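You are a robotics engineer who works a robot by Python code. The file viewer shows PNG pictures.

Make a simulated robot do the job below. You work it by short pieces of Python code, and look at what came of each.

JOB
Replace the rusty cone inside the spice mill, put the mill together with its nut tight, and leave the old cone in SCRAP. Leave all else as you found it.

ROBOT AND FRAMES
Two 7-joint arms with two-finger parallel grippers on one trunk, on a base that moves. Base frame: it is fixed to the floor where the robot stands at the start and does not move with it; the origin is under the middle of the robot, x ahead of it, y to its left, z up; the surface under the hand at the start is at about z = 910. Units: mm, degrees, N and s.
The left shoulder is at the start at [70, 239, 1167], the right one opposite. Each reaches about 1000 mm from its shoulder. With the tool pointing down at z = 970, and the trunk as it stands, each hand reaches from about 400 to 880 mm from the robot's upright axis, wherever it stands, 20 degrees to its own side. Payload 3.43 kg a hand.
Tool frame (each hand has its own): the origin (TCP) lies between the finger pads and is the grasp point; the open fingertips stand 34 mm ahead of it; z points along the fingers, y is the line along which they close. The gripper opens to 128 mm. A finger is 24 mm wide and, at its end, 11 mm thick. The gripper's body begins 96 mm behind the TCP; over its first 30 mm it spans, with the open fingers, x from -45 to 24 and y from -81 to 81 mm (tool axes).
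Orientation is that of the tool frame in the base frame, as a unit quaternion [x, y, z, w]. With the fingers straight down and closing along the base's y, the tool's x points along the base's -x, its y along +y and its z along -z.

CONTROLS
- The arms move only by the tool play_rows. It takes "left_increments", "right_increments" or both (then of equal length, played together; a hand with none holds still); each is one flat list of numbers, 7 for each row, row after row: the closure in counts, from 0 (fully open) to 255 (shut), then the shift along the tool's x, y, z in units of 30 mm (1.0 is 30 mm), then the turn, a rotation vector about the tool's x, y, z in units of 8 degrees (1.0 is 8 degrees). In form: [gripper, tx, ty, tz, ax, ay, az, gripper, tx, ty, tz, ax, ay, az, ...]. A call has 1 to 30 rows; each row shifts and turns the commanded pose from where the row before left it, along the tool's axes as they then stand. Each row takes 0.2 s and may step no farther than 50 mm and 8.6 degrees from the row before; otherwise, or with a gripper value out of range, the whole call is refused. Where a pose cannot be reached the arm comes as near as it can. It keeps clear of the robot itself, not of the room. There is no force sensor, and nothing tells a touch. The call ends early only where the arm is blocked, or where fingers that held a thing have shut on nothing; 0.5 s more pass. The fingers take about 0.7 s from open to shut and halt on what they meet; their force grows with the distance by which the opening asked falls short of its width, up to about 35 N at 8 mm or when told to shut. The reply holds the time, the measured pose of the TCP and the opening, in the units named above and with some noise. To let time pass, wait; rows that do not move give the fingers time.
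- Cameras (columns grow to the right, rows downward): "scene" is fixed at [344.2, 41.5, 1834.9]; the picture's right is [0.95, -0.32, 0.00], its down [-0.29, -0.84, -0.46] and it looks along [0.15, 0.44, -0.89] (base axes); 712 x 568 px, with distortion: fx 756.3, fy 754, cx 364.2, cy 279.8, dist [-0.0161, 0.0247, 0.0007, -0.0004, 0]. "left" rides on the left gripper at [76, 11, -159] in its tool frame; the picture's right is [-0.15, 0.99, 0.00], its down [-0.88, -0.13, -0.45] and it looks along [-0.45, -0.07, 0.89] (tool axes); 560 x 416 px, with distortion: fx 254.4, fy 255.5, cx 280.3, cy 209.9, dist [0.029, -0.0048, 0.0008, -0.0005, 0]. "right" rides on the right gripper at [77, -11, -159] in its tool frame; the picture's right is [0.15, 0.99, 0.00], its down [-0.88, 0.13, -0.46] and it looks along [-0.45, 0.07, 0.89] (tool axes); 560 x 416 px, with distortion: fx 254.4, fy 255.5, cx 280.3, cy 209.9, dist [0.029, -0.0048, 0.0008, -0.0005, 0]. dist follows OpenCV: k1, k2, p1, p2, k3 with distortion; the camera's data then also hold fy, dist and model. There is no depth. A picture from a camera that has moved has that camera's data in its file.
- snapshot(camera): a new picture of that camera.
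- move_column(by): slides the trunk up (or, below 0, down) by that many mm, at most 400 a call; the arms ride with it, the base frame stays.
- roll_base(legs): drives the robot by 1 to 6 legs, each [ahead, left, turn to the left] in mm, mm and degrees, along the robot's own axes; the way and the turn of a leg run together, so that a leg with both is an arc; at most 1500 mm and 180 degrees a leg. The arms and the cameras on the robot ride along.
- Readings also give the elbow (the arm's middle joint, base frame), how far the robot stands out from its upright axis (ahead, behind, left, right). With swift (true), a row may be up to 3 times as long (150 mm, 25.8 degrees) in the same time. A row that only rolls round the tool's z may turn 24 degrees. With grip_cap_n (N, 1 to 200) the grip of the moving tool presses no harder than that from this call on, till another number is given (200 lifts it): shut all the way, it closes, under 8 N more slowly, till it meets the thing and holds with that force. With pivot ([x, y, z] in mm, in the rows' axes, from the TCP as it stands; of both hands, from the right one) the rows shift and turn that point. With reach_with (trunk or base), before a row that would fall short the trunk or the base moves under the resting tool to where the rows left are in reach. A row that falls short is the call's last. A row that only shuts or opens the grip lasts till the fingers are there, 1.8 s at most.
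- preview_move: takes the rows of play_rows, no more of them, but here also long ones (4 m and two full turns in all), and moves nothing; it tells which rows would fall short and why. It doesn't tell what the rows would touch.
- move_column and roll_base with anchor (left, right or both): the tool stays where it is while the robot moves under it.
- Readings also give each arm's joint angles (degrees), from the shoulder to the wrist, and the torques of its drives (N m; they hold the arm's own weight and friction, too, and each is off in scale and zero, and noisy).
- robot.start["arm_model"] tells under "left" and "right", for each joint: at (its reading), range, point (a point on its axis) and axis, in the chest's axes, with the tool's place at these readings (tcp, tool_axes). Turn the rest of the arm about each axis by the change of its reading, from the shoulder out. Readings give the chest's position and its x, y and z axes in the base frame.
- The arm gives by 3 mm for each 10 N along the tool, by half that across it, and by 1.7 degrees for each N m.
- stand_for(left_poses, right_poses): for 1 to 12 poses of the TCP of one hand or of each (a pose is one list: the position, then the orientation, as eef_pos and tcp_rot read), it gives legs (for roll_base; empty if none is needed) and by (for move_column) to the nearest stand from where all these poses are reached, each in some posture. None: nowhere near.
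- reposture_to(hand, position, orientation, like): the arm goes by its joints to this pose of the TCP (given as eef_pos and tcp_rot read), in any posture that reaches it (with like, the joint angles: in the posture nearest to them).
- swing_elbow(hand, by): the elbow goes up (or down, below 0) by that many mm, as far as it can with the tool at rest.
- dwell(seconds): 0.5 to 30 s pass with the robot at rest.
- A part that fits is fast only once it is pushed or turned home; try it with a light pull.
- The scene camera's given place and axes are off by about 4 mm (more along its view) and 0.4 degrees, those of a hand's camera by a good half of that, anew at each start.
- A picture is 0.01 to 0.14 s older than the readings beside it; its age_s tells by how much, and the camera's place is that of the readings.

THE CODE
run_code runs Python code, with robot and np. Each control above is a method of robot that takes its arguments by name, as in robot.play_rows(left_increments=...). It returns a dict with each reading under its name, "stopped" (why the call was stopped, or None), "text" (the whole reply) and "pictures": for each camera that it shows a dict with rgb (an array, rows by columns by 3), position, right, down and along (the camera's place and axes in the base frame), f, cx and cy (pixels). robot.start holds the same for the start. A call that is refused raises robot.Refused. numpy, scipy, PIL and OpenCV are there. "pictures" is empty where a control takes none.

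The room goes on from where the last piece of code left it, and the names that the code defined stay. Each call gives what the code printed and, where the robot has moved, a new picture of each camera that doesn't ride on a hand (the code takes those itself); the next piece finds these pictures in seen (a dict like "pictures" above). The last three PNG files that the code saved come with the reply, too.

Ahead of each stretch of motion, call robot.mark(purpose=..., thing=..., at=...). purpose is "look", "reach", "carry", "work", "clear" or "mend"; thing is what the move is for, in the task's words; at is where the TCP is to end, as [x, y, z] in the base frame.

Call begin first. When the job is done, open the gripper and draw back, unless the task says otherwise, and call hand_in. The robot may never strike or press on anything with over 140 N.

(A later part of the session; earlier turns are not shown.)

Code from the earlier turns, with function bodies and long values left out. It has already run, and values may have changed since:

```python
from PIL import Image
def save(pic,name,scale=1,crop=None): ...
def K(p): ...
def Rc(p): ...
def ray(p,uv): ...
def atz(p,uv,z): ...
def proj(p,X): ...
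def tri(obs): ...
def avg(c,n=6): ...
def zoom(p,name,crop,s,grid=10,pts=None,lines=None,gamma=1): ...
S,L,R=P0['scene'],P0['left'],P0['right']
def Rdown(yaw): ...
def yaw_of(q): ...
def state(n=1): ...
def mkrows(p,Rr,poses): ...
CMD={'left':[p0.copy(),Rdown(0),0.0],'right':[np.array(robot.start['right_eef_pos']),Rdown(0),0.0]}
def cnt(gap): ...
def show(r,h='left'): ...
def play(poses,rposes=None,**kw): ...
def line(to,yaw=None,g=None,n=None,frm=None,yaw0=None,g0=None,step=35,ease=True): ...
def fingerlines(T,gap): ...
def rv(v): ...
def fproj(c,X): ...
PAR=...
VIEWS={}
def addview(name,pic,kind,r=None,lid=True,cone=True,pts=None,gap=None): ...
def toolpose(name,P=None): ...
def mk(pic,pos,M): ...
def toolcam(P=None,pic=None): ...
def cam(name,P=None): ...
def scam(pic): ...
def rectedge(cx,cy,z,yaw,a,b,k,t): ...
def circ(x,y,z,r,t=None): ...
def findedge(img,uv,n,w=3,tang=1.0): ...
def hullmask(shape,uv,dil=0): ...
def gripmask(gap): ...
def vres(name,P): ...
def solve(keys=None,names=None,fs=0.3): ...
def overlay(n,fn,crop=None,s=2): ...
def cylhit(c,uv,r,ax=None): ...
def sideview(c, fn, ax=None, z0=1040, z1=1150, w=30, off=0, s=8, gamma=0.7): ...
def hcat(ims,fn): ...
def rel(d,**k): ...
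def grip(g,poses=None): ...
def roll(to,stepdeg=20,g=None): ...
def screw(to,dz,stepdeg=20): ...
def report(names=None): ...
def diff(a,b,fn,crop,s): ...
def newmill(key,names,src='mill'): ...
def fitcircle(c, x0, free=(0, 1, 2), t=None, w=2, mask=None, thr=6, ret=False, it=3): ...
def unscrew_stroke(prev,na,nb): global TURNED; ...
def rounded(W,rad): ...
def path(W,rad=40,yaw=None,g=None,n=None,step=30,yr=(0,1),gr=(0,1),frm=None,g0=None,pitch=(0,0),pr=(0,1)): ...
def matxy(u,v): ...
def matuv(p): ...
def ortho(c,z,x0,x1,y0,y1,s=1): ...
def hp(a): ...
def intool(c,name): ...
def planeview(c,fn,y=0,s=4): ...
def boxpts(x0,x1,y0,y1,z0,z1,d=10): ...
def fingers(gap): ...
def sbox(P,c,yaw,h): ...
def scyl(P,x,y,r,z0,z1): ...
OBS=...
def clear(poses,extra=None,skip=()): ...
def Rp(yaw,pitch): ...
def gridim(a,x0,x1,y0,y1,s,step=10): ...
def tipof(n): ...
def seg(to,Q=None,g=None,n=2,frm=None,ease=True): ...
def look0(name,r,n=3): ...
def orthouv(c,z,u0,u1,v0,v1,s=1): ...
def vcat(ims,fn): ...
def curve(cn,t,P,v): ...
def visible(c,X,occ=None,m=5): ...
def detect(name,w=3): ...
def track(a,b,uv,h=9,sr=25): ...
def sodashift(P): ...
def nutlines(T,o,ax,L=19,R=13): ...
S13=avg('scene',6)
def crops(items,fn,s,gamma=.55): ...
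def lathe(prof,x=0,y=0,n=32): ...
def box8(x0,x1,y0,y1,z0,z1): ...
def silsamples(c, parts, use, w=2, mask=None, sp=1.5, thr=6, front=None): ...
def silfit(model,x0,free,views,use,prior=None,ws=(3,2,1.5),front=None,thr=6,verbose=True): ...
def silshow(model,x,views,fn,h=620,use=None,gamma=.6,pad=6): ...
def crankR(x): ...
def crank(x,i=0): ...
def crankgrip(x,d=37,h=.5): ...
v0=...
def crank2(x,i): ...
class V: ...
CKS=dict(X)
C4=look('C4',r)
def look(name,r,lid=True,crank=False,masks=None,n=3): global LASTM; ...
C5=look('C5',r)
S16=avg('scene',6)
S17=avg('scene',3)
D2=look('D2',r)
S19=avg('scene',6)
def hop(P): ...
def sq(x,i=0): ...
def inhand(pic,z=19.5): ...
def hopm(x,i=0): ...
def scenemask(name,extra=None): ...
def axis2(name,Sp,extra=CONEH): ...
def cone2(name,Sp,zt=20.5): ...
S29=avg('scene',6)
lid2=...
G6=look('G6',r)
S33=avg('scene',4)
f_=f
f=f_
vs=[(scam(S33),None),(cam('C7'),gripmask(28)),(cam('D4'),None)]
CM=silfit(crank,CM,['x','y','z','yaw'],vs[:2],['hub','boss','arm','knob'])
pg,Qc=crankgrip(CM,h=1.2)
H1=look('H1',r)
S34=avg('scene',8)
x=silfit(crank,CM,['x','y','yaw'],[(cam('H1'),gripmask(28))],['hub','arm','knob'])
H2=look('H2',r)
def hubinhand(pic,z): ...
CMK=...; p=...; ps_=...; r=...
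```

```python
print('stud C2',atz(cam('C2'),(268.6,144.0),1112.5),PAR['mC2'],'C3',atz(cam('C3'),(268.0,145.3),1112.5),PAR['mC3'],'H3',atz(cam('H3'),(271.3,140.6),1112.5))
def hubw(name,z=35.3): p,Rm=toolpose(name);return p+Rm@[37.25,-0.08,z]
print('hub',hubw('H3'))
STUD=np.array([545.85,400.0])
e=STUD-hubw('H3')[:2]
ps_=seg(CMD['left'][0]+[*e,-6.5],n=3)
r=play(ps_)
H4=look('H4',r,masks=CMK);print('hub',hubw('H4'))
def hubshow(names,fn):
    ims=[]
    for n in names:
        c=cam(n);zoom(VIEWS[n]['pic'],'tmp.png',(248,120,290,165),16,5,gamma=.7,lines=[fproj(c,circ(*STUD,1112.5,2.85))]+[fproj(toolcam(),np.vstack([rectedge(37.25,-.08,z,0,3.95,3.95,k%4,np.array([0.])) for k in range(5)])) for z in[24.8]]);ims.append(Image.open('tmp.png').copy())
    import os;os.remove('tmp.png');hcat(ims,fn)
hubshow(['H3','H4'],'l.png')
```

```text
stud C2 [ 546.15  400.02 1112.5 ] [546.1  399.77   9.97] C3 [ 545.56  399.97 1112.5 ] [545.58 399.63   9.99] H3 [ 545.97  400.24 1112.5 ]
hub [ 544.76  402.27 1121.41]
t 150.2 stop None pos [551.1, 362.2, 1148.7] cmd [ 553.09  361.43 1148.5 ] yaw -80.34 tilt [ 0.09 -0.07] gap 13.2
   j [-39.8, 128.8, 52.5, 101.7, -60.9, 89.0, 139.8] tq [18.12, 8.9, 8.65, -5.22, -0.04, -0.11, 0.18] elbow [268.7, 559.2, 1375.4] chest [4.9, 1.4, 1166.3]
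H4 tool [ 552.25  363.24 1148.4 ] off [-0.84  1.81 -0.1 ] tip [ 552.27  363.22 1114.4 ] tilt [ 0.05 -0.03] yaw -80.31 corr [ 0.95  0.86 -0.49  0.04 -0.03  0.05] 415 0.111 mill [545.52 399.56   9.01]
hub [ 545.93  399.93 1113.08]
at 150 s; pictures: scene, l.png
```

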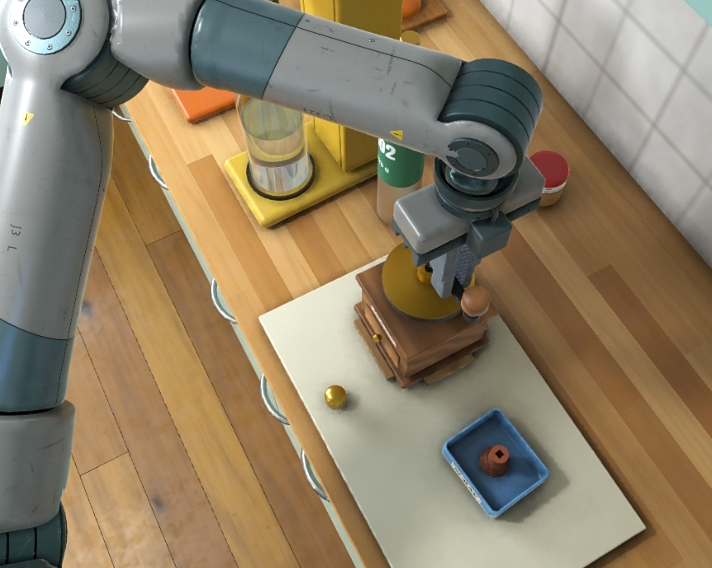

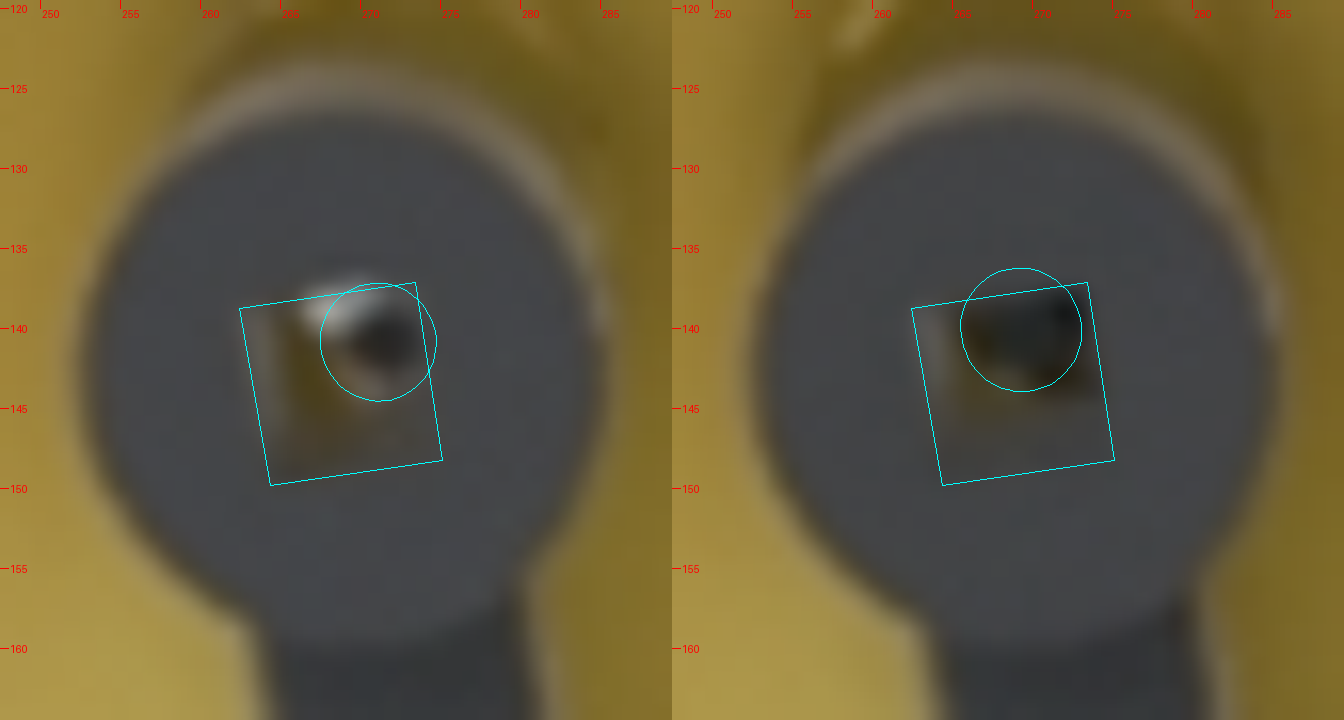

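```python
r=play(seg(CMD['left'][0]+[0.1,0.2,-14],n=4))
H5=look('H5',r,masks=CMK);print('hub',hubw('H5'),hubinhand(H5,25))
hubshow(['H4','H5'],'l.png')
```

```text
t 151.4 stop None pos [552.2, 361.8, 1135.8] cmd [ 553.19  361.63 1134.5 ] yaw -80.34 tilt [ 0.09 -0.07] gap 13.2
   j [-40.4, 128.6, 51.8, 102.7, -61.5, 87.5, 140.3] tq [18.08, 8.66, 8.41, -5.15, -0.05, -0.11, 0.18] elbow [271.9, 558.2, 1372.6] chest [4.9, 1.4, 1166.3]
H5 tool [ 552.66  362.43 1136.56] off [-0.53  0.8   2.06] tip [ 552.68  362.39 1102.56] tilt [ 0.04 -0.07] yaw -80.27 corr [0.06 1.27 0.54 0.02 0.04 0.08] 401 0.096 mill [545.55 399.64   9.02]
hub [ 546.31  399.09 1101.21] (array([37.11, -0.08, 25.  , 11.83]), 37, 0.122)
at 151 s; pictures: scene, l.png
```

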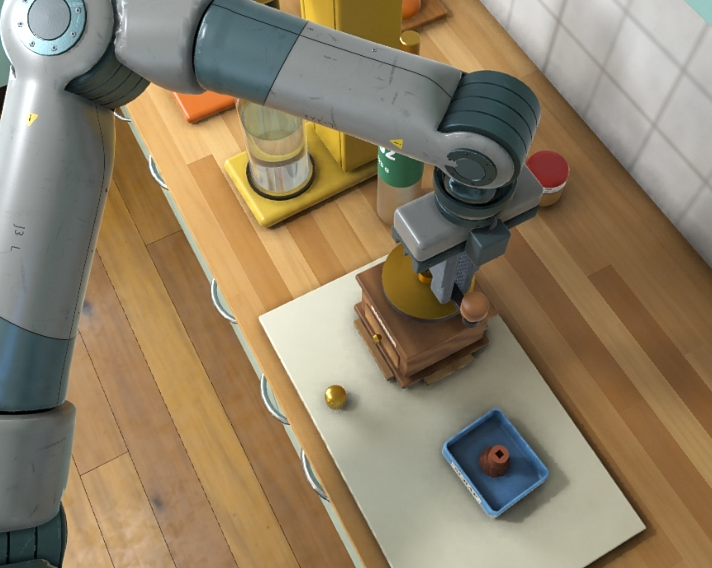

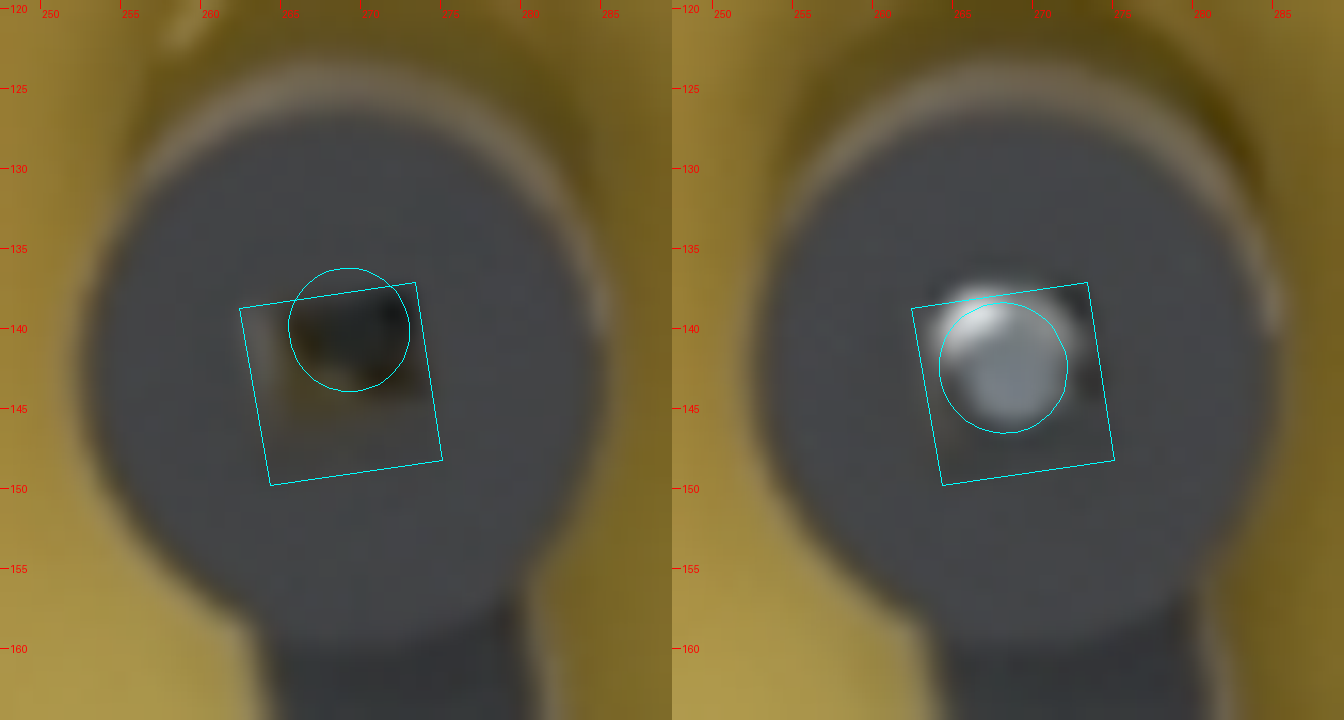

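```python
ps_=seg(CMD['left'][0]+[-0.3,1.0,-2],n=1);ps_=seg(ps_[-1][1]+[0,0,-8.5],n=3,frm=ps_)
r=play(ps_)
H6=look('H6',r,masks=CMK);print('hub',hubw('H6'),hubinhand(H6,25))
hubshow(['H5','H6'],'l.png');crops([(p,(240,115,315,280)) for p in [H5,H6]],'r.png',5,.7)
```

```text
t 152.5 stop None pos [550.6, 362.4, 1126.1] cmd [ 552.89  362.63 1124.  ] yaw -80.34 tilt [ 0.09 -0.07] gap 13.2
   j [-40.8, 128.3, 51.2, 103.5, -62.2, 86.4, 140.5] tq [18.23, 8.77, 8.76, -5.09, -0.06, -0.1, 0.16] elbow [273.3, 561.8, 1369.7] chest [4.9, 1.5, 1166.3]
H6 tool [ 552.41  363.52 1125.98] off [-0.48  0.89  1.98] tip [ 552.46  363.48 1091.98] tilt [ 0.1  -0.06] yaw -80.27 corr [ 1.18  0.72  0.32 -0.01 -0.01  0.08] 393 0.103 mill [545.47 399.65   8.99]
hub [ 546.09  400.18 1090.64] (array([37.03, -0.09, 25.  , 11.79]), 38, 0.118)
at 152 s; pictures: scene, l.png, r.png
```

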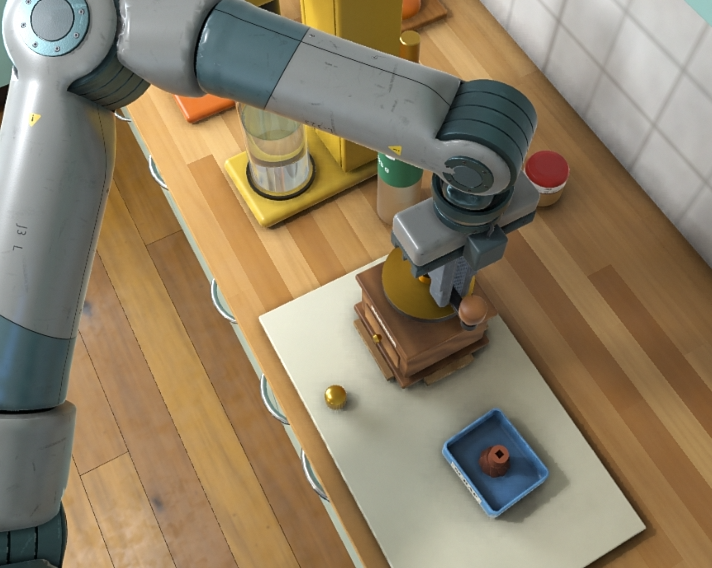

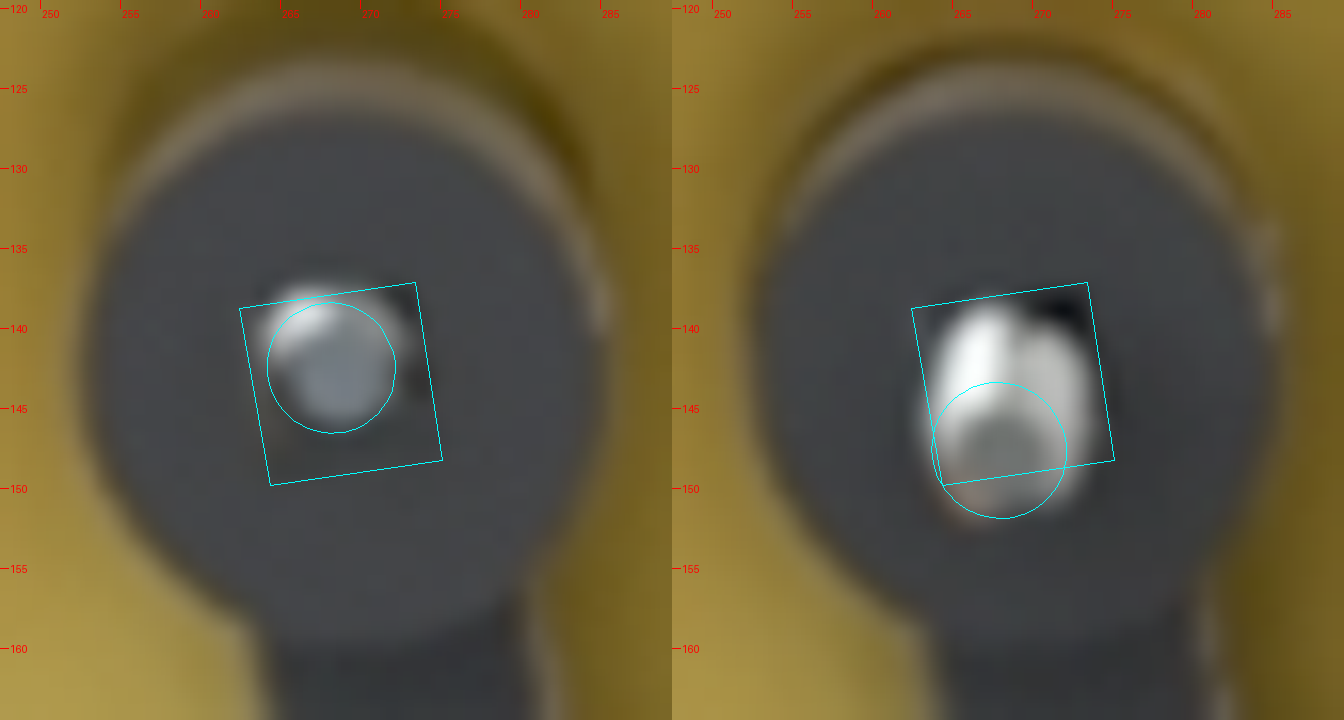

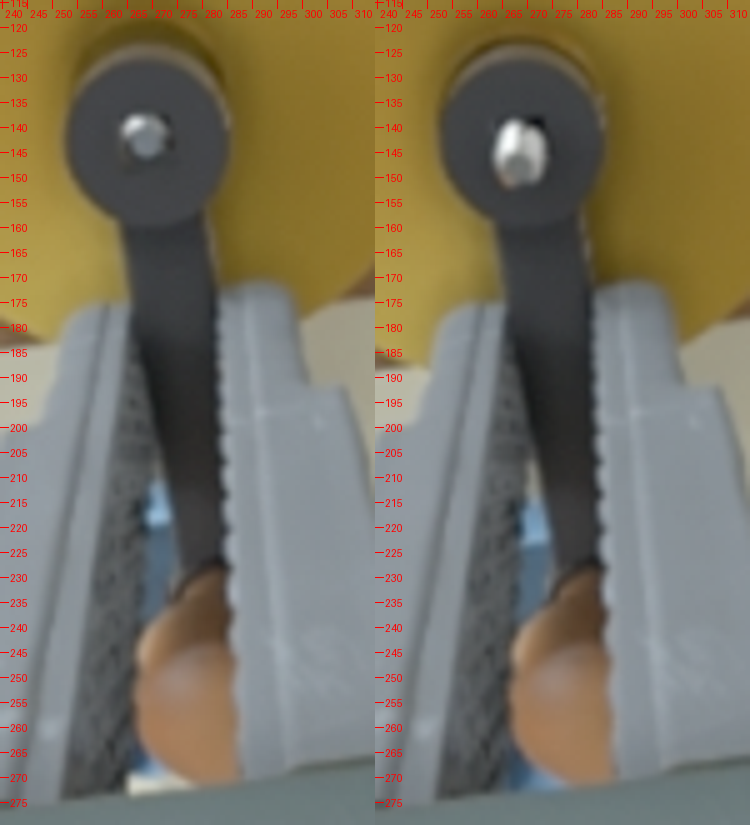

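```python
r=play(seg(CMD['left'][0]+[0,0,-6.5],n=3))
H7=look('H7',r,masks=CMK);print('hub',hubw('H7'),hubinhand(H7,25))
if hubw('H7')[2]<1086.7:
    robot.mark(purpose='clear',thing='crank',at=[552,363,1170])
    r=play(grip(cnt(30)))
    H8=look('H8',r,masks=CMK);S36=avg('scene',4)
    x=silfit(crank,dict(CKS,x=546,y=400.3,droop=6),['x','y','yaw','droop'],[(cam('H8'),gripmask(30)),(scam(S36),scenemask('H8'))],['hub','arm','knob','boss'])
    crops([(p,(240,115,315,280)) for p in [H7,H8]],'r.png',5,.7)
    def nutm(x,i=0): return {'nut':lathe([(x['r'],0),(x['r'],19),(x['r']*.85,21.5),(x['r']*.5,23.6),(1,24.5)],x['x'],x['y'])+[0,0,x['z']]}
    NM=silfit(nutm,dict(x=411.7,y=338.5,z=925.3,r=13),['x','y','z','r'],[(scam(S36),None),(cam('D4'),None),(cam('E5'),None),(cam('C1'),None),(cam('B11'),gripmask(39))],['nut'])
```

```text
t 153.3 stop None pos [551.1, 362.7, 1122.3] cmd [ 552.89  362.63 1117.5 ] yaw -80.35 tilt [0.13 0.34] gap 13.2
   j [-41.7, 128.0, 52.1, 103.9, -63.1, 86.7, 141.1] tq [15.33, 8.14, 7.04, -3.26, 0.52, -0.14, 0.21] elbow [274.1, 559.3, 1366.8] chest [4.5, 1.3, 1166.5]
H7 tool [ 552.32  363.58 1122.46] off [-0.56  0.95  4.96] tip [ 552.39  363.75 1088.46] tilt [0.12 0.28] yaw -80.34 corr [ 0.41  0.48 -0.41  0.01  0.02  0.03] 395 0.104 mill [545.55 399.76   9.04]
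hub [ 546.06  400.46 1087.33] (array([37.04, -0.07, 25.  , 11.81]), 37, 0.122)
at 153 s; pictures: scene
```

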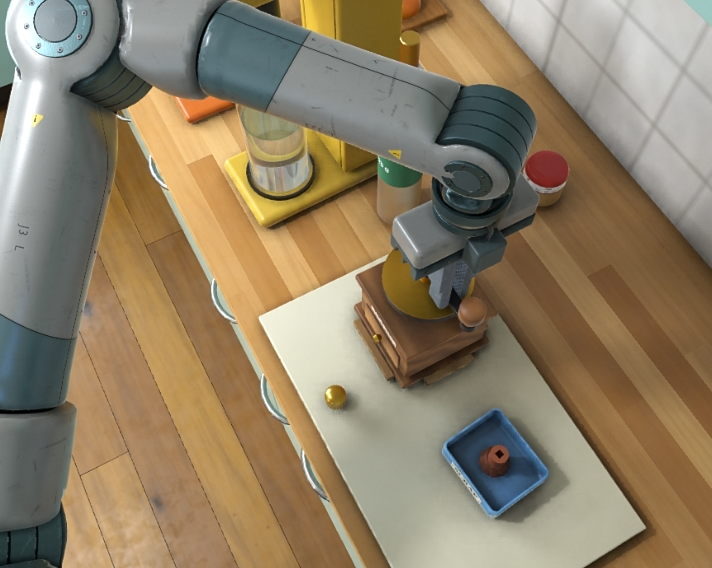

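```python
S36=avg('scene',5)
base=dict(CKS,droop=0,stud=0,nut=1,x=545.7,y=399.9,z=1085.5)
a=silfit(crank,base,['x','y','z','yaw'],v0,['arm','knob','boss'])
b=silfit(crank,dict(base,nut=0,stud=1,droop=0.2),['x','y','z','yaw'],[(cam('H7'),gripmask(13)),(scam(S36),scenemask('H7'))],['hub','knob','boss'])
for P,xy in [(S,(545.7,399.9)),(S36,(546.06,400.3))]:
    silfit(crank,dict(base,x=xy[0],y=xy[1],nut=0),['z','yaw'],[(scam(P),scenemask('H7'))],['knob','boss'])
crops([(S,(410,250,500,340)),(S36,(410,250,500,340))],'s.png',8,.7)
hubshow(['H6','H7'],'l.png')
```

```text
x=545.27(0.11) y=400.25(0.07) z=1086.06(0.10) yaw=-79.89(0.10) | n 363 med 0.26
x=545.80(0.09) y=398.95(0.07) z=1089.61(0.34) yaw=-81.19(0.15) | n 86 med 0.19
z=1086.48(0.54) yaw=-80.33(0.18) | n 39 med 0.34
z=1085.12(0.45) yaw=-80.35(0.16) | n 41 med 0.23
at 153 s; pictures: s.png, l.png
```

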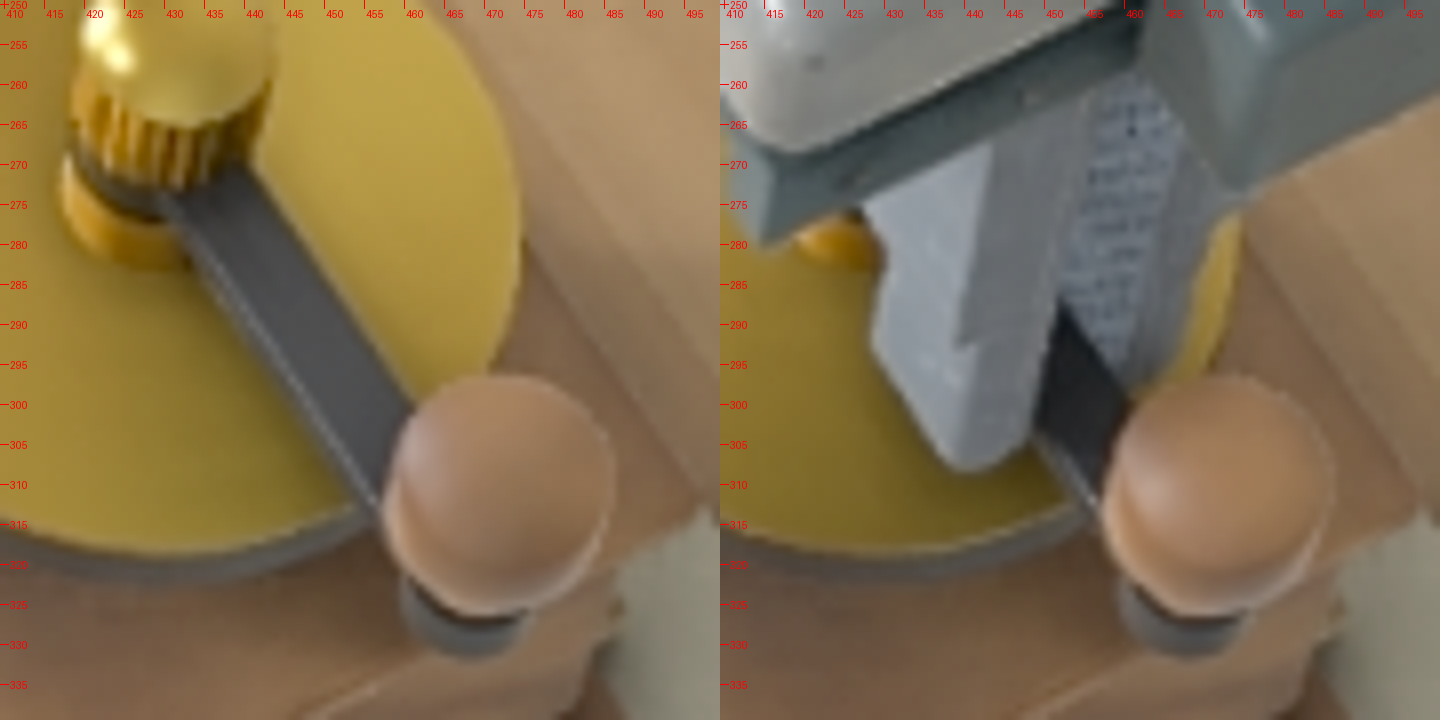

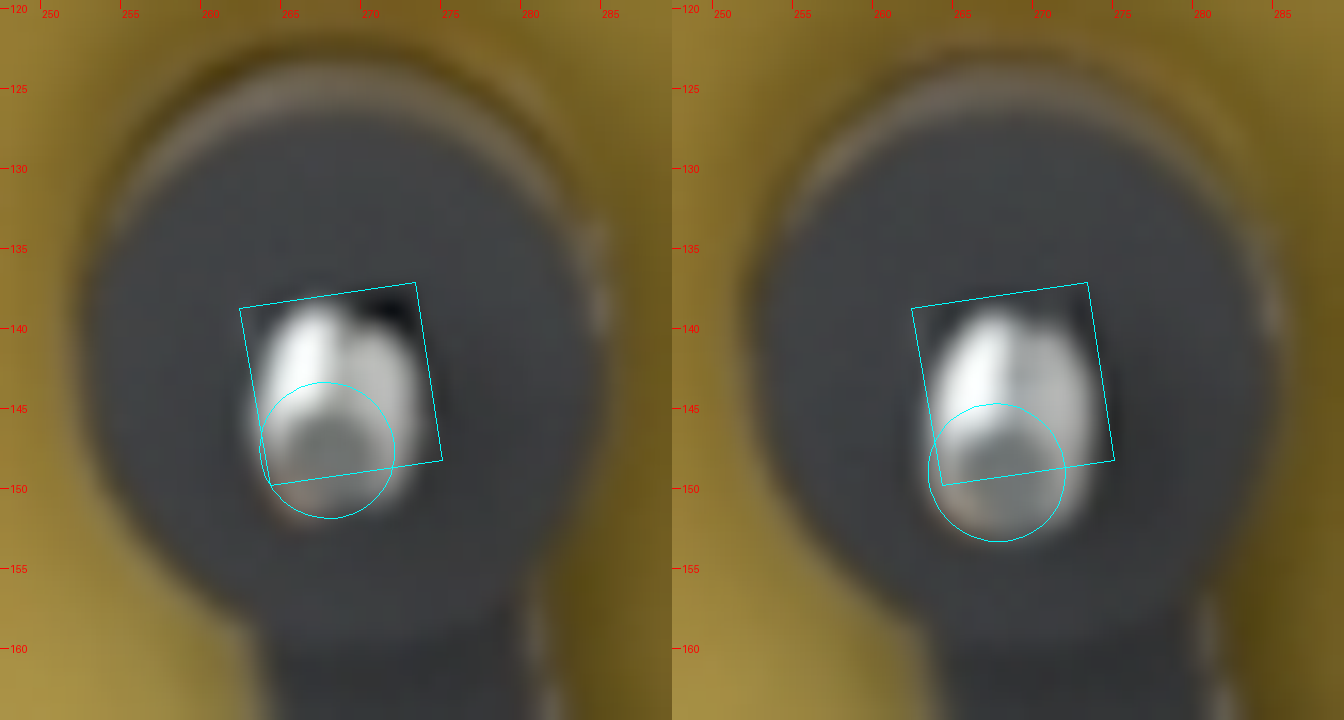

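```python
def nutm(x,i=0): return {'nut':lathe([(x['r'],0),(x['r'],19),(x['r']*.85,21.5),(x['r']*.5,23.6),(1,24.5)],x['x'],x['y'])+[0,0,x['z']]}
NM=silfit(nutm,dict(x=411.7,y=338.5,z=925,r=13),['x','y','z','r'],[(scam(S36),None),(cam('D4'),None),(cam('E5'),None),(cam('C1'),None),(cam('B11'),gripmask(39))],['nut'])
robot.mark(purpose='clear',thing='crank',at=[552,363,1160])
ps_=grip(cnt(30),seg(CMD['left'][0]+[0,0,3],n=1))
ps_=seg(ps_[-1][1]+[0,0,10],n=1,frm=ps_);ps_=seg(ps_[-1][1]+[0,0,20],n=1,frm=ps_)
r=play(ps_)
H8=look('H8',r,crank=True);S37=avg('scene',3)
x=silfit(crank,dict(CKS,x=546,y=400.3,droop=6),['x','y','yaw','droop'],[(cam('H8'),gripmask(30)),(scam(S37),scenemask('H8'))],['hub','arm','knob','boss'])
OBS['knob']=lambda P:scyl(P,560,317,16,1070,1130)
if x['droop']<9:
    NXY=np.array([NM['x'],NM['y']])
    robot.mark(purpose='reach',thing='nut',at=[*NXY,962.5])
    p=CMD['left'][0]
    ps_=path([[p[0],p[1],1165],[*NXY,1155],[*NXY,984]],rad=[(12,40),(70,90)],yaw=245,yr=(.2,.8),g=cnt(42),gr=(.2,.7),step=28);clear(ps_)
    r=play(ps_)
    N1=look('N1',r,crank=True);S38=avg('scene',6)
    NM1=silfit(nutm,NM,['x','y'],[(cam('N1'),gripmask(42))],['nut'])
    zoom(N1,'l.png',(200,100,360,260),5,gamma=.8);crops([(S13,(410,245,500,340)),(S38,(410,245,500,340))],'s.png',8,.7)
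```

```text
x=411.16(0.07) y=340.03(0.05) z=923.88(0.13) r=12.72(0.04) | n 288 med 0.40
t 154.9 stop None pos [550.6, 363.4, 1152.5] cmd [ 552.89  362.63 1150.5 ] yaw -80.34 tilt [ 0.01 -0.16] gap 30.0
   j [-39.3, 128.9, 52.3, 101.5, -60.4, 89.2, 139.6] tq [18.02, 9.64, 8.41, -5.68, 0.07, 0.1, 0.07] elbow [271.7, 557.2, 1382.0] chest [4.8, 1.4, 1166.3]
H8 tool [ 550.96  363.16 1151.67] off [-1.93  0.53  1.17] tip [ 550.95  363.05 1117.67] tilt [-0.01 -0.19] yaw -80.34 corr [ 0.16  0.27 -0.76 -0.01  0.03  0.07] 387 0.111 mill [545.55 399.59   8.95]
x=545.86(0.07) y=399.96(0.09) yaw=-80.32(0.08) droop=5.84(0.11) | n 227 med 0.17
clear {'millbox': (35, 10), 'hopper': (36, 10), 'shaft': (26, 0), 'nut': (6, 10), 'knob': (19, 1)}
t 157.6 stop None pos [407.5, 340.0, 984.1] cmd [411.16 340.03 984.  ] yaw -115.16 tilt [ 0.16 -0.04] gap 42.4
   j [-46.7, 114.0, 48.5, 137.0, -79.6, 77.7, 128.6] tq [13.23, 8.62, 7.41, -2.69, -0.08, -0.1, 0.17] elbow [226.4, 623.7, 1284.5] chest [2.9, 1.2, 1167.9]
N1 tool [407.99 341.1  983.81] off [-3.17  1.07 -0.19] tip [408.08 341.11 949.81] tilt [0.15 0.02] yaw -115.24 corr [ 0.31  0.05 -0.1  -0.   -0.01 -0.02] 3 1.339 mill [545.55 399.59   8.95]
x=410.08(0.10) y=340.58(0.08) | n 64 med 0.24
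at 158 s; pictures: scene, l.png, s.png
```

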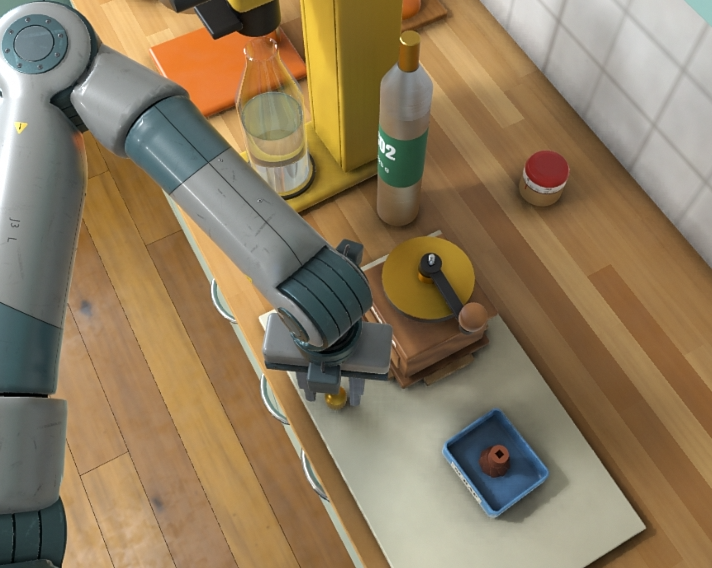

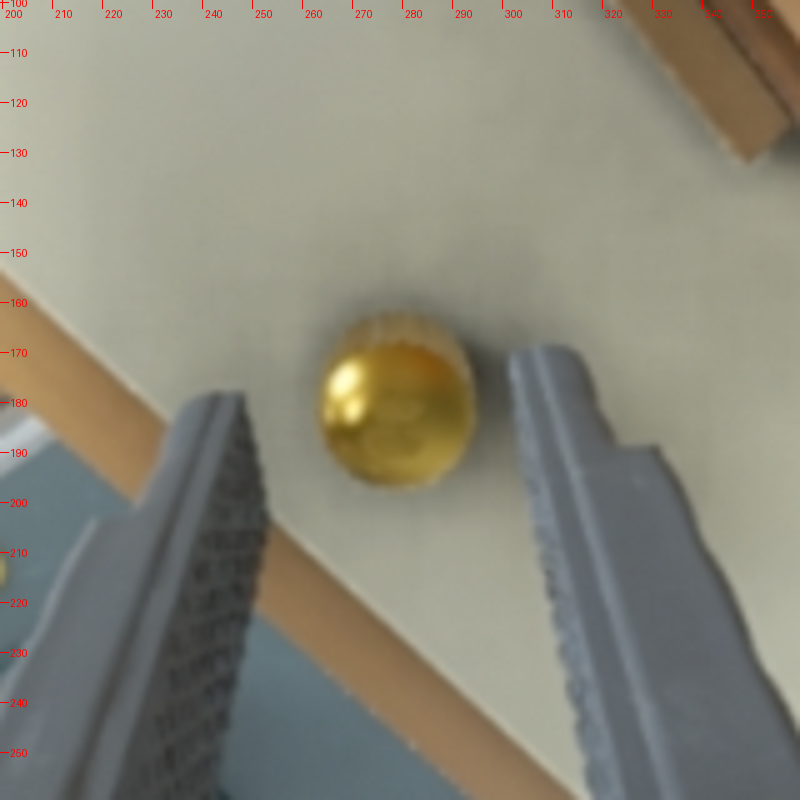

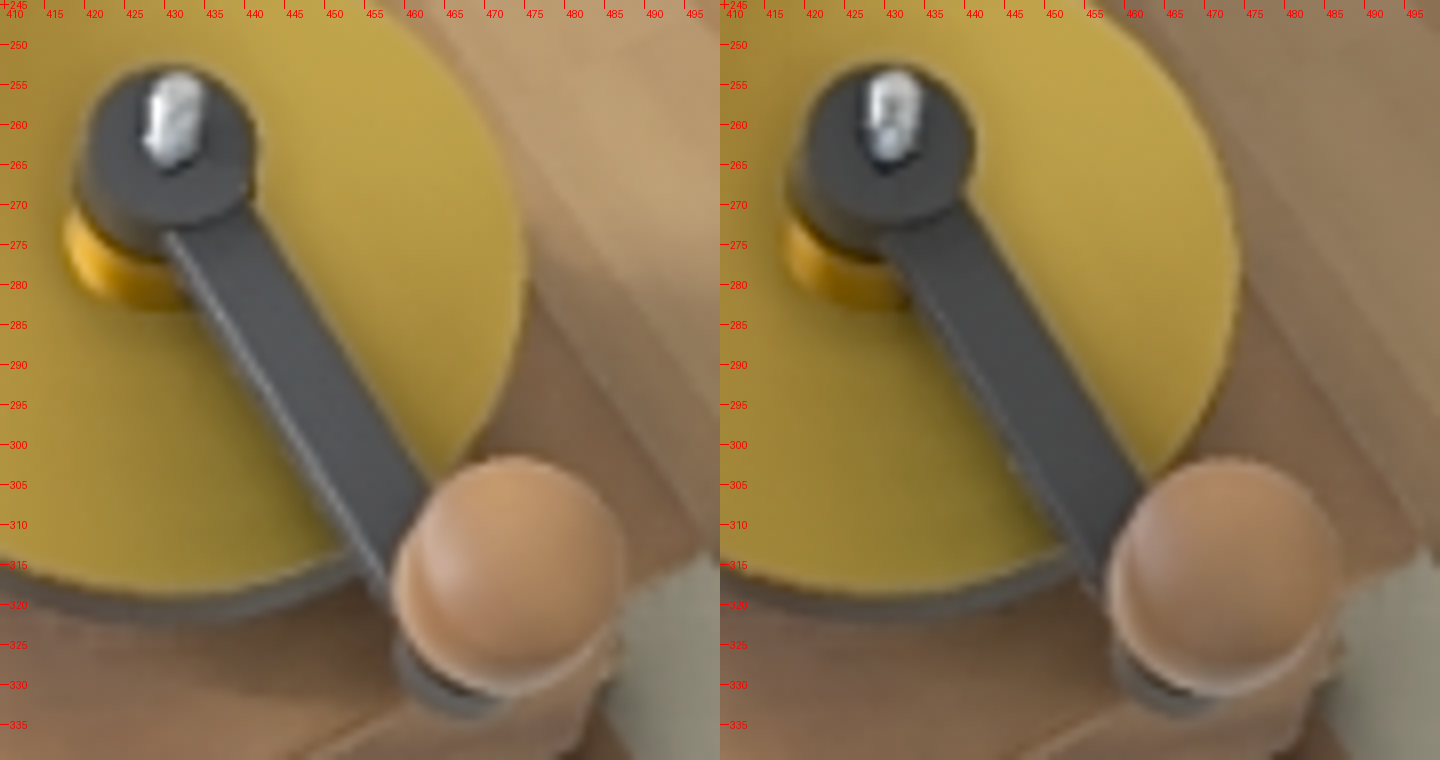

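```python
r=play(grip(255,seg(CMD['left'][0]+[1.5,-0.55,-23],g=cnt(35),n=4)),grip_cap_n=18)
N2=look0('N2',r)
def nutt(x,i=0): return {'nut':lathe([(x['r'],0),(x['r'],-19),(x['r']*.85,-21.5),(x['r']*.5,-23.6),(1,-24.5)],x['x'],x['y'])+[0,0,x['z']]}
def nutin(pic,z): return silfit(nutt,dict(x=0,y=0,z=z,r=12.85),['x'],[(toolcam(pic=pic),gripmask(26))],['nut'])
NZ=toolpose('N2')[0][2]-924;print(NZ);nutin(N2,NZ)
if 24.5<r['left_finger_gap']<27:
    robot.mark(purpose='carry',thing='nut',at=[546,400.1,1139])
    p=CMD['left'][0];OBS.pop('nut')
    ps_=path([[p[0],p[1],1182],[546,400,1182],[546,400,1159]],rad=[(90,70),(60,17)],yaw=241,step=23);clear(ps_,circ(0,0,38,13))
    r=play(ps_)
    N3=look('N3',r,crank=True,masks=[fproj(toolcam(),lathe([(14,14),(14,38)]))]);S39=avg('scene',6);nutin(N3,NZ)
    crops([(p,(240,140,315,225)) for p in [N2,N3]],'l.png',8,.8);zoom(S39,'s.png',(390,210,480,300),10,gamma=.8)
```

```text
t 159.4 stop None pos [411.7, 338.8, 961.0] cmd [412.66 339.48 961.  ] yaw -115.16 tilt [ 0.18 -0.29] gap 25.8
   j [-49.3, 114.5, 46.9, 136.7, -82.8, 74.9, 129.0] tq [13.86, 8.26, 7.77, -2.23, -0.13, -0.2, 0.16] elbow [236.0, 617.9, 1278.2] chest [2.9, 1.1, 1167.9]
N2 tool [412.52 338.8  960.99] off [-0.14 -0.68 -0.01] tip [412.62 338.64 926.99]
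36.98567045078266
x=-0.03(0.08) | n 36 med 0.17
clear {'millbox': (40, 0), 'hopper': (34, 0), 'shaft': (11, 15), 'knob': (42, 12)}
t 163.2 stop None pos [543.9, 398.1, 1160.6] cmd [ 546.  400. 1159.] yaw -119.07 tilt [ 0.27 -0.24] gap 25.7
   j [-40.6, 124.2, 56.7, 100.0, -63.3, 94.8, 98.5] tq [18.12, 9.87, 8.91, -4.75, -0.06, -0.11, 0.16] elbow [256.3, 578.7, 1355.8] chest [3.5, 0.9, 1167.0]
N3 tool [ 545.2   399.32 1161.86] off [-0.8  -0.68  2.86] tip [ 545.35  399.16 1127.86] tilt [ 0.25 -0.27] yaw -119.00 corr [ 0.7   0.65  0.2  -0.03  0.03  0.06] 510 0.075 mill [544.83 399.54   9.06]
x=-0.14(0.10) | n 25 med 0.16
at 163 s; pictures: scene, l.png, s.png
```

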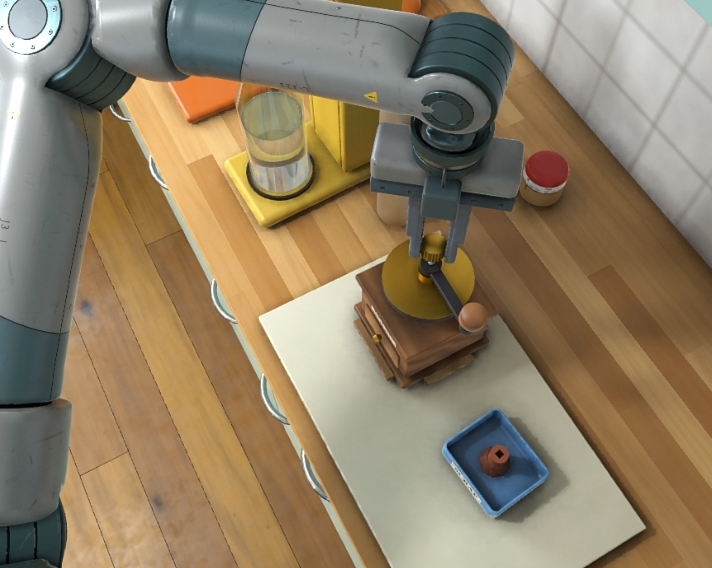

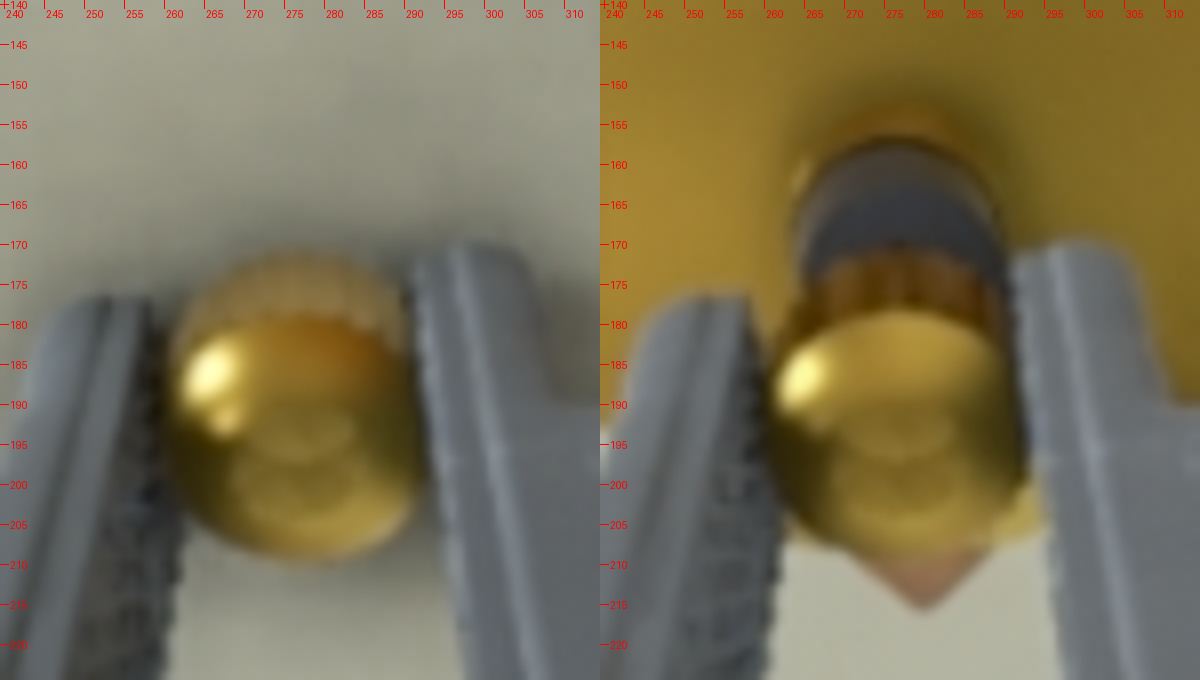

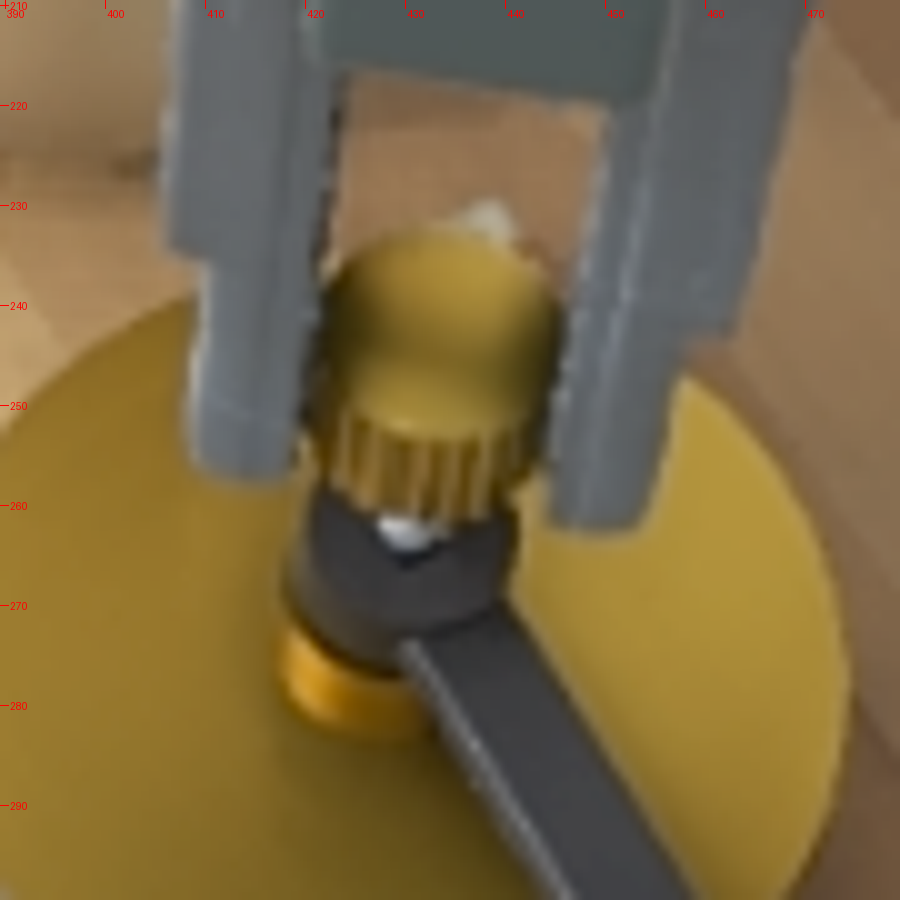

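```python
def studm(x,i=0): return {'stud':lathe([(3.5,1097),(3.5,1109.5),(2.3,1112.5)],x['x'],x['y'])}
mm=np.zeros((568,712),bool);mm[261:]=True
for P in [S19,S29,S13,S38]: silfit(studm,dict(x=545.7,y=399.8),['x','y'],[(scam(P),mm)],['stud'],ws=(1.5,1))
def nutw(name): p,Rm=toolpose(name);return p+Rm@[-0.05,-0.05,37]
STUD=np.array([545.8,400.0])
e=STUD-nutw('N3')[:2]
r=play(seg(CMD['left'][0]+[*e,-8.5],n=3))
NMK=[fproj(toolcam(),lathe([(14,14),(14,38)]))]
N4=look('N4',r,crank=True,masks=NMK);S40=avg('scene',5);print('nut',nutw('N4'))
q=nutw('N4');silfit(nutm,dict(x=q[0],y=q[1],z=q[2],r=12.85),['x','y','z'],[(cam('N4'),gripmask(26)),(scam(S40),scenemask('N4'))],['nut'],ws=(1.5,1))
```

```text
x=545.63(0.24) y=399.62(0.28) | n 11 med 0.16
x=545.98(0.21) y=400.33(0.26) | n 12 med 0.06
x=546.03(0.24) y=399.87(0.28) | n 12 med 0.17
x=545.83(0.21) y=400.27(0.27) | n 12 med 0.11
t 164.2 stop None pos [544.2, 400.5, 1151.8] cmd [ 546.51  400.88 1150.5 ] yaw -118.98 tilt [ 0.23 -0.39] gap 25.7
   j [-41.1, 123.8, 56.1, 100.6, -63.9, 93.6, 98.5] tq [17.51, 9.78, 8.84, -4.81, -0.07, -0.12, 0.12] elbow [255.6, 580.2, 1353.1] chest [3.5, 1.0, 1167.0]
N4 tool [ 546.26  401.07 1151.  ] off [-0.24  0.19  0.5 ] tip [ 546.41  400.86 1117.  ] tilt [ 0.25 -0.36] yaw -118.98 corr [ 0.73  0.34 -0.85  0.03  0.01 -0.  ] 510 0.084 mill [544.93 399.65   9.  ]
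nut [ 546.36  400.82 1114.  ]
x=546.21(0.12) y=400.50(0.09) z=1113.43(0.15) | n 57 med 0.13
at 164 s; pictures: scene
```

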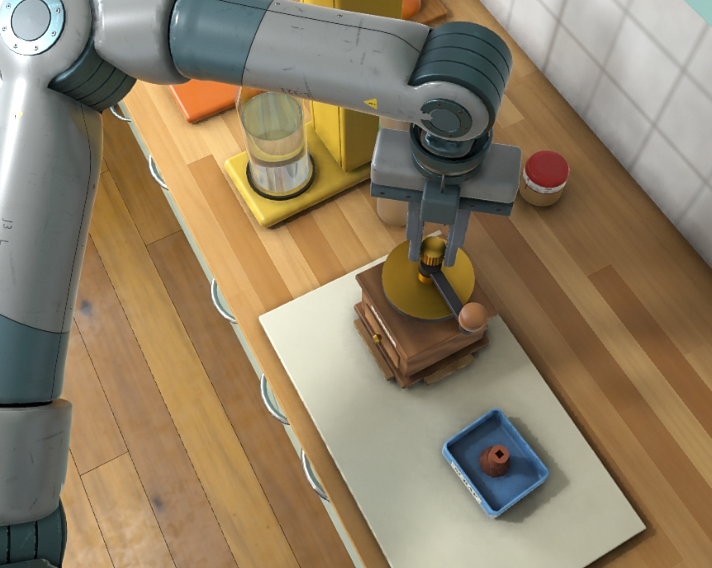

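```python
ps_=seg(CMD['left'][0]+[-0.4,-0.3,-1],n=1);ps_=seg(ps_[-1][1]+[0,0,-8.5],n=3,frm=ps_)
r=play(ps_)
N5=look('N5',r,crank=True,masks=NMK);print('nut',nutw('N5'));nutin(N5,NZ)
if nutw('N5')[2]<1108:
    robot.mark(purpose='work',thing='nut',at=[545.9,400.1,1133.7])
    e=np.clip(np.array([545.9,400.15])-nutw('N5')[:2],-.6,.6)
    r=play(line(np.r_[CMD['left'][0][:2]+e,1135.3],yaw=316,n=5,ease=False))
    N6=look('N6',r,crank=True,masks=NMK);print('nut',nutw('N6'));nutin(N6,NZ)
    print(fitcircle(toolcam(pic=N6),[0,0,75,53.08],mask=gripmask(26),w=4))
    crops([(p,(240,140,315,225)) for p in [N5,N6]],'l.png',8,.8)
```

```text
t 165.4 stop None pos [544.7, 401.8, 1143.2] cmd [ 546.11  400.58 1141.  ] yaw -118.98 tilt [ 0.23 -0.39] gap 25.7
   j [-41.4, 123.4, 55.6, 101.4, -64.4, 92.8, 98.7] tq [17.85, 9.47, 8.5, -4.61, -0.12, 0.27, 0.18] elbow [257.7, 581.4, 1347.4] chest [3.7, 0.8, 1166.9]
N5 tool [ 545.98  401.27 1143.11] off [-0.13  0.69  2.11] tip [ 546.11  401.05 1109.11] tilt [ 0.23 -0.36] yaw -118.98 corr [ 0.13  0.19  0.33 -0.03  0.08  0.01] 508 0.070 mill [544.94 399.59   8.88]
nut [ 546.06  401.02 1106.11]
x=-0.16(0.07) | n 35 med 0.13
t 167.1 stop None pos [544.5, 400.2, 1138.5] cmd [ 545.95  399.98 1135.3 ] yaw -44.52 tilt [ 0.42 -0.17] gap 26.2
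   j [-36.1, 125.8, 46.5, 101.9, -61.7, 87.6, 171.1] tq [16.75, 10.51, 7.24, -4.19, 0.55, 0.61, 0.37] elbow [246.3, 571.9, 1371.2] chest [3.8, 0.9, 1167.5]
N6 tool [ 545.45  400.77 1138.55] off [-0.5   0.79  3.25] tip [ 545.68  400.6  1104.55] tilt [ 0.38 -0.28] yaw -44.66 corr [ 0.05  0.47 -0.03 -0.03  0.06 -0.11] 344 0.068 mill [545.05 399.96   9.3 ]
nut [ 545.7   400.51 1101.55]
x=-0.11(0.08) | n 34 med 0.15
(array([ 0.33, -1.02, 74.31, 53.08]), 78, 0.112)
at 167 s; pictures: scene, l.png
```

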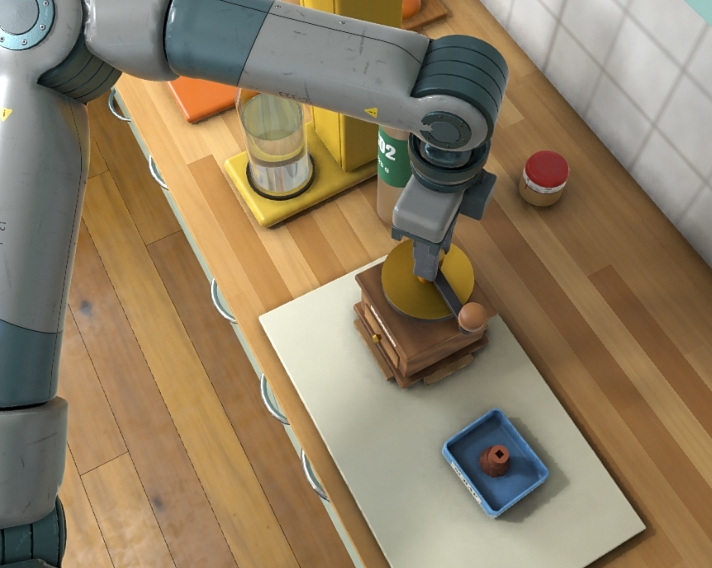

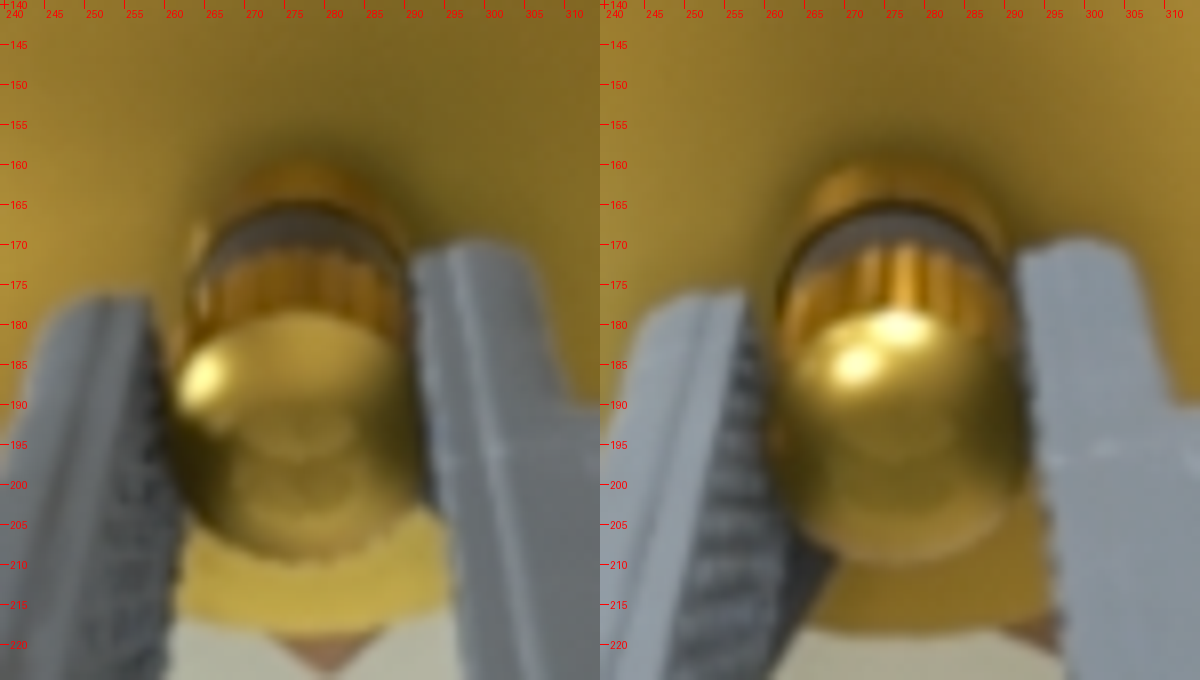

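```python
def liddist(n): return fitcircle(toolcam(pic=VIEWS[n]['pic']),[0,-.3,toolpose(n)[0][2]-1064.3,53.08],mask=gripmask(VIEWS[n]['gap']),w=3)
ps_=line([546.2,399.9,1134.3],yaw=300,n=1,ease=False)
ps_+=line([546.6,400.5,1133.2],frm=ps_[-1][1],yaw=-8,n=15,ease=False)
r=play(ps_);ON=324
N7=look('N7',r,crank=True,masks=NMK);print(liddist('N6'),liddist('N7'));nutin(N7,NZ)
crops([(p,(240,140,315,225)) for p in [VIEWS['A16']['pic'],N7]],'l.png',8,.8)
```

```text
t 170.9 stop None pos [544.8, 401.4, 1137.0] cmd [ 546.6  400.5 1133.2] yaw -7.57 tilt [ 0.21 -0.24] gap 26.0
   j [-46.1, 121.9, 61.8, 101.7, -66.7, 95.3, -148.4] tq [15.68, 7.76, 7.17, -3.08, 0.09, 0.7, 0.09] elbow [262.6, 588.5, 1329.7] chest [4.3, 1.7, 1166.9]
N7 tool [ 544.94  400.84 1137.48] off [-1.66  0.34  4.28] tip [ 545.05  400.69 1103.48] tilt [ 0.18 -0.25] yaw -7.39 corr [ 0.18 -0.59  0.12 -0.02  0.02  0.17] 366 0.061 mill [544.87 400.25   9.68]
(array([ 0.33, -1.02, 74.33, 53.08]), 79, 0.112) (array([ 0.23, -0.25, 73.14, 53.08]), 81, 0.089)
x=-0.15(0.08) | n 33 med 0.20
at 171 s; pictures: scene, l.png
```

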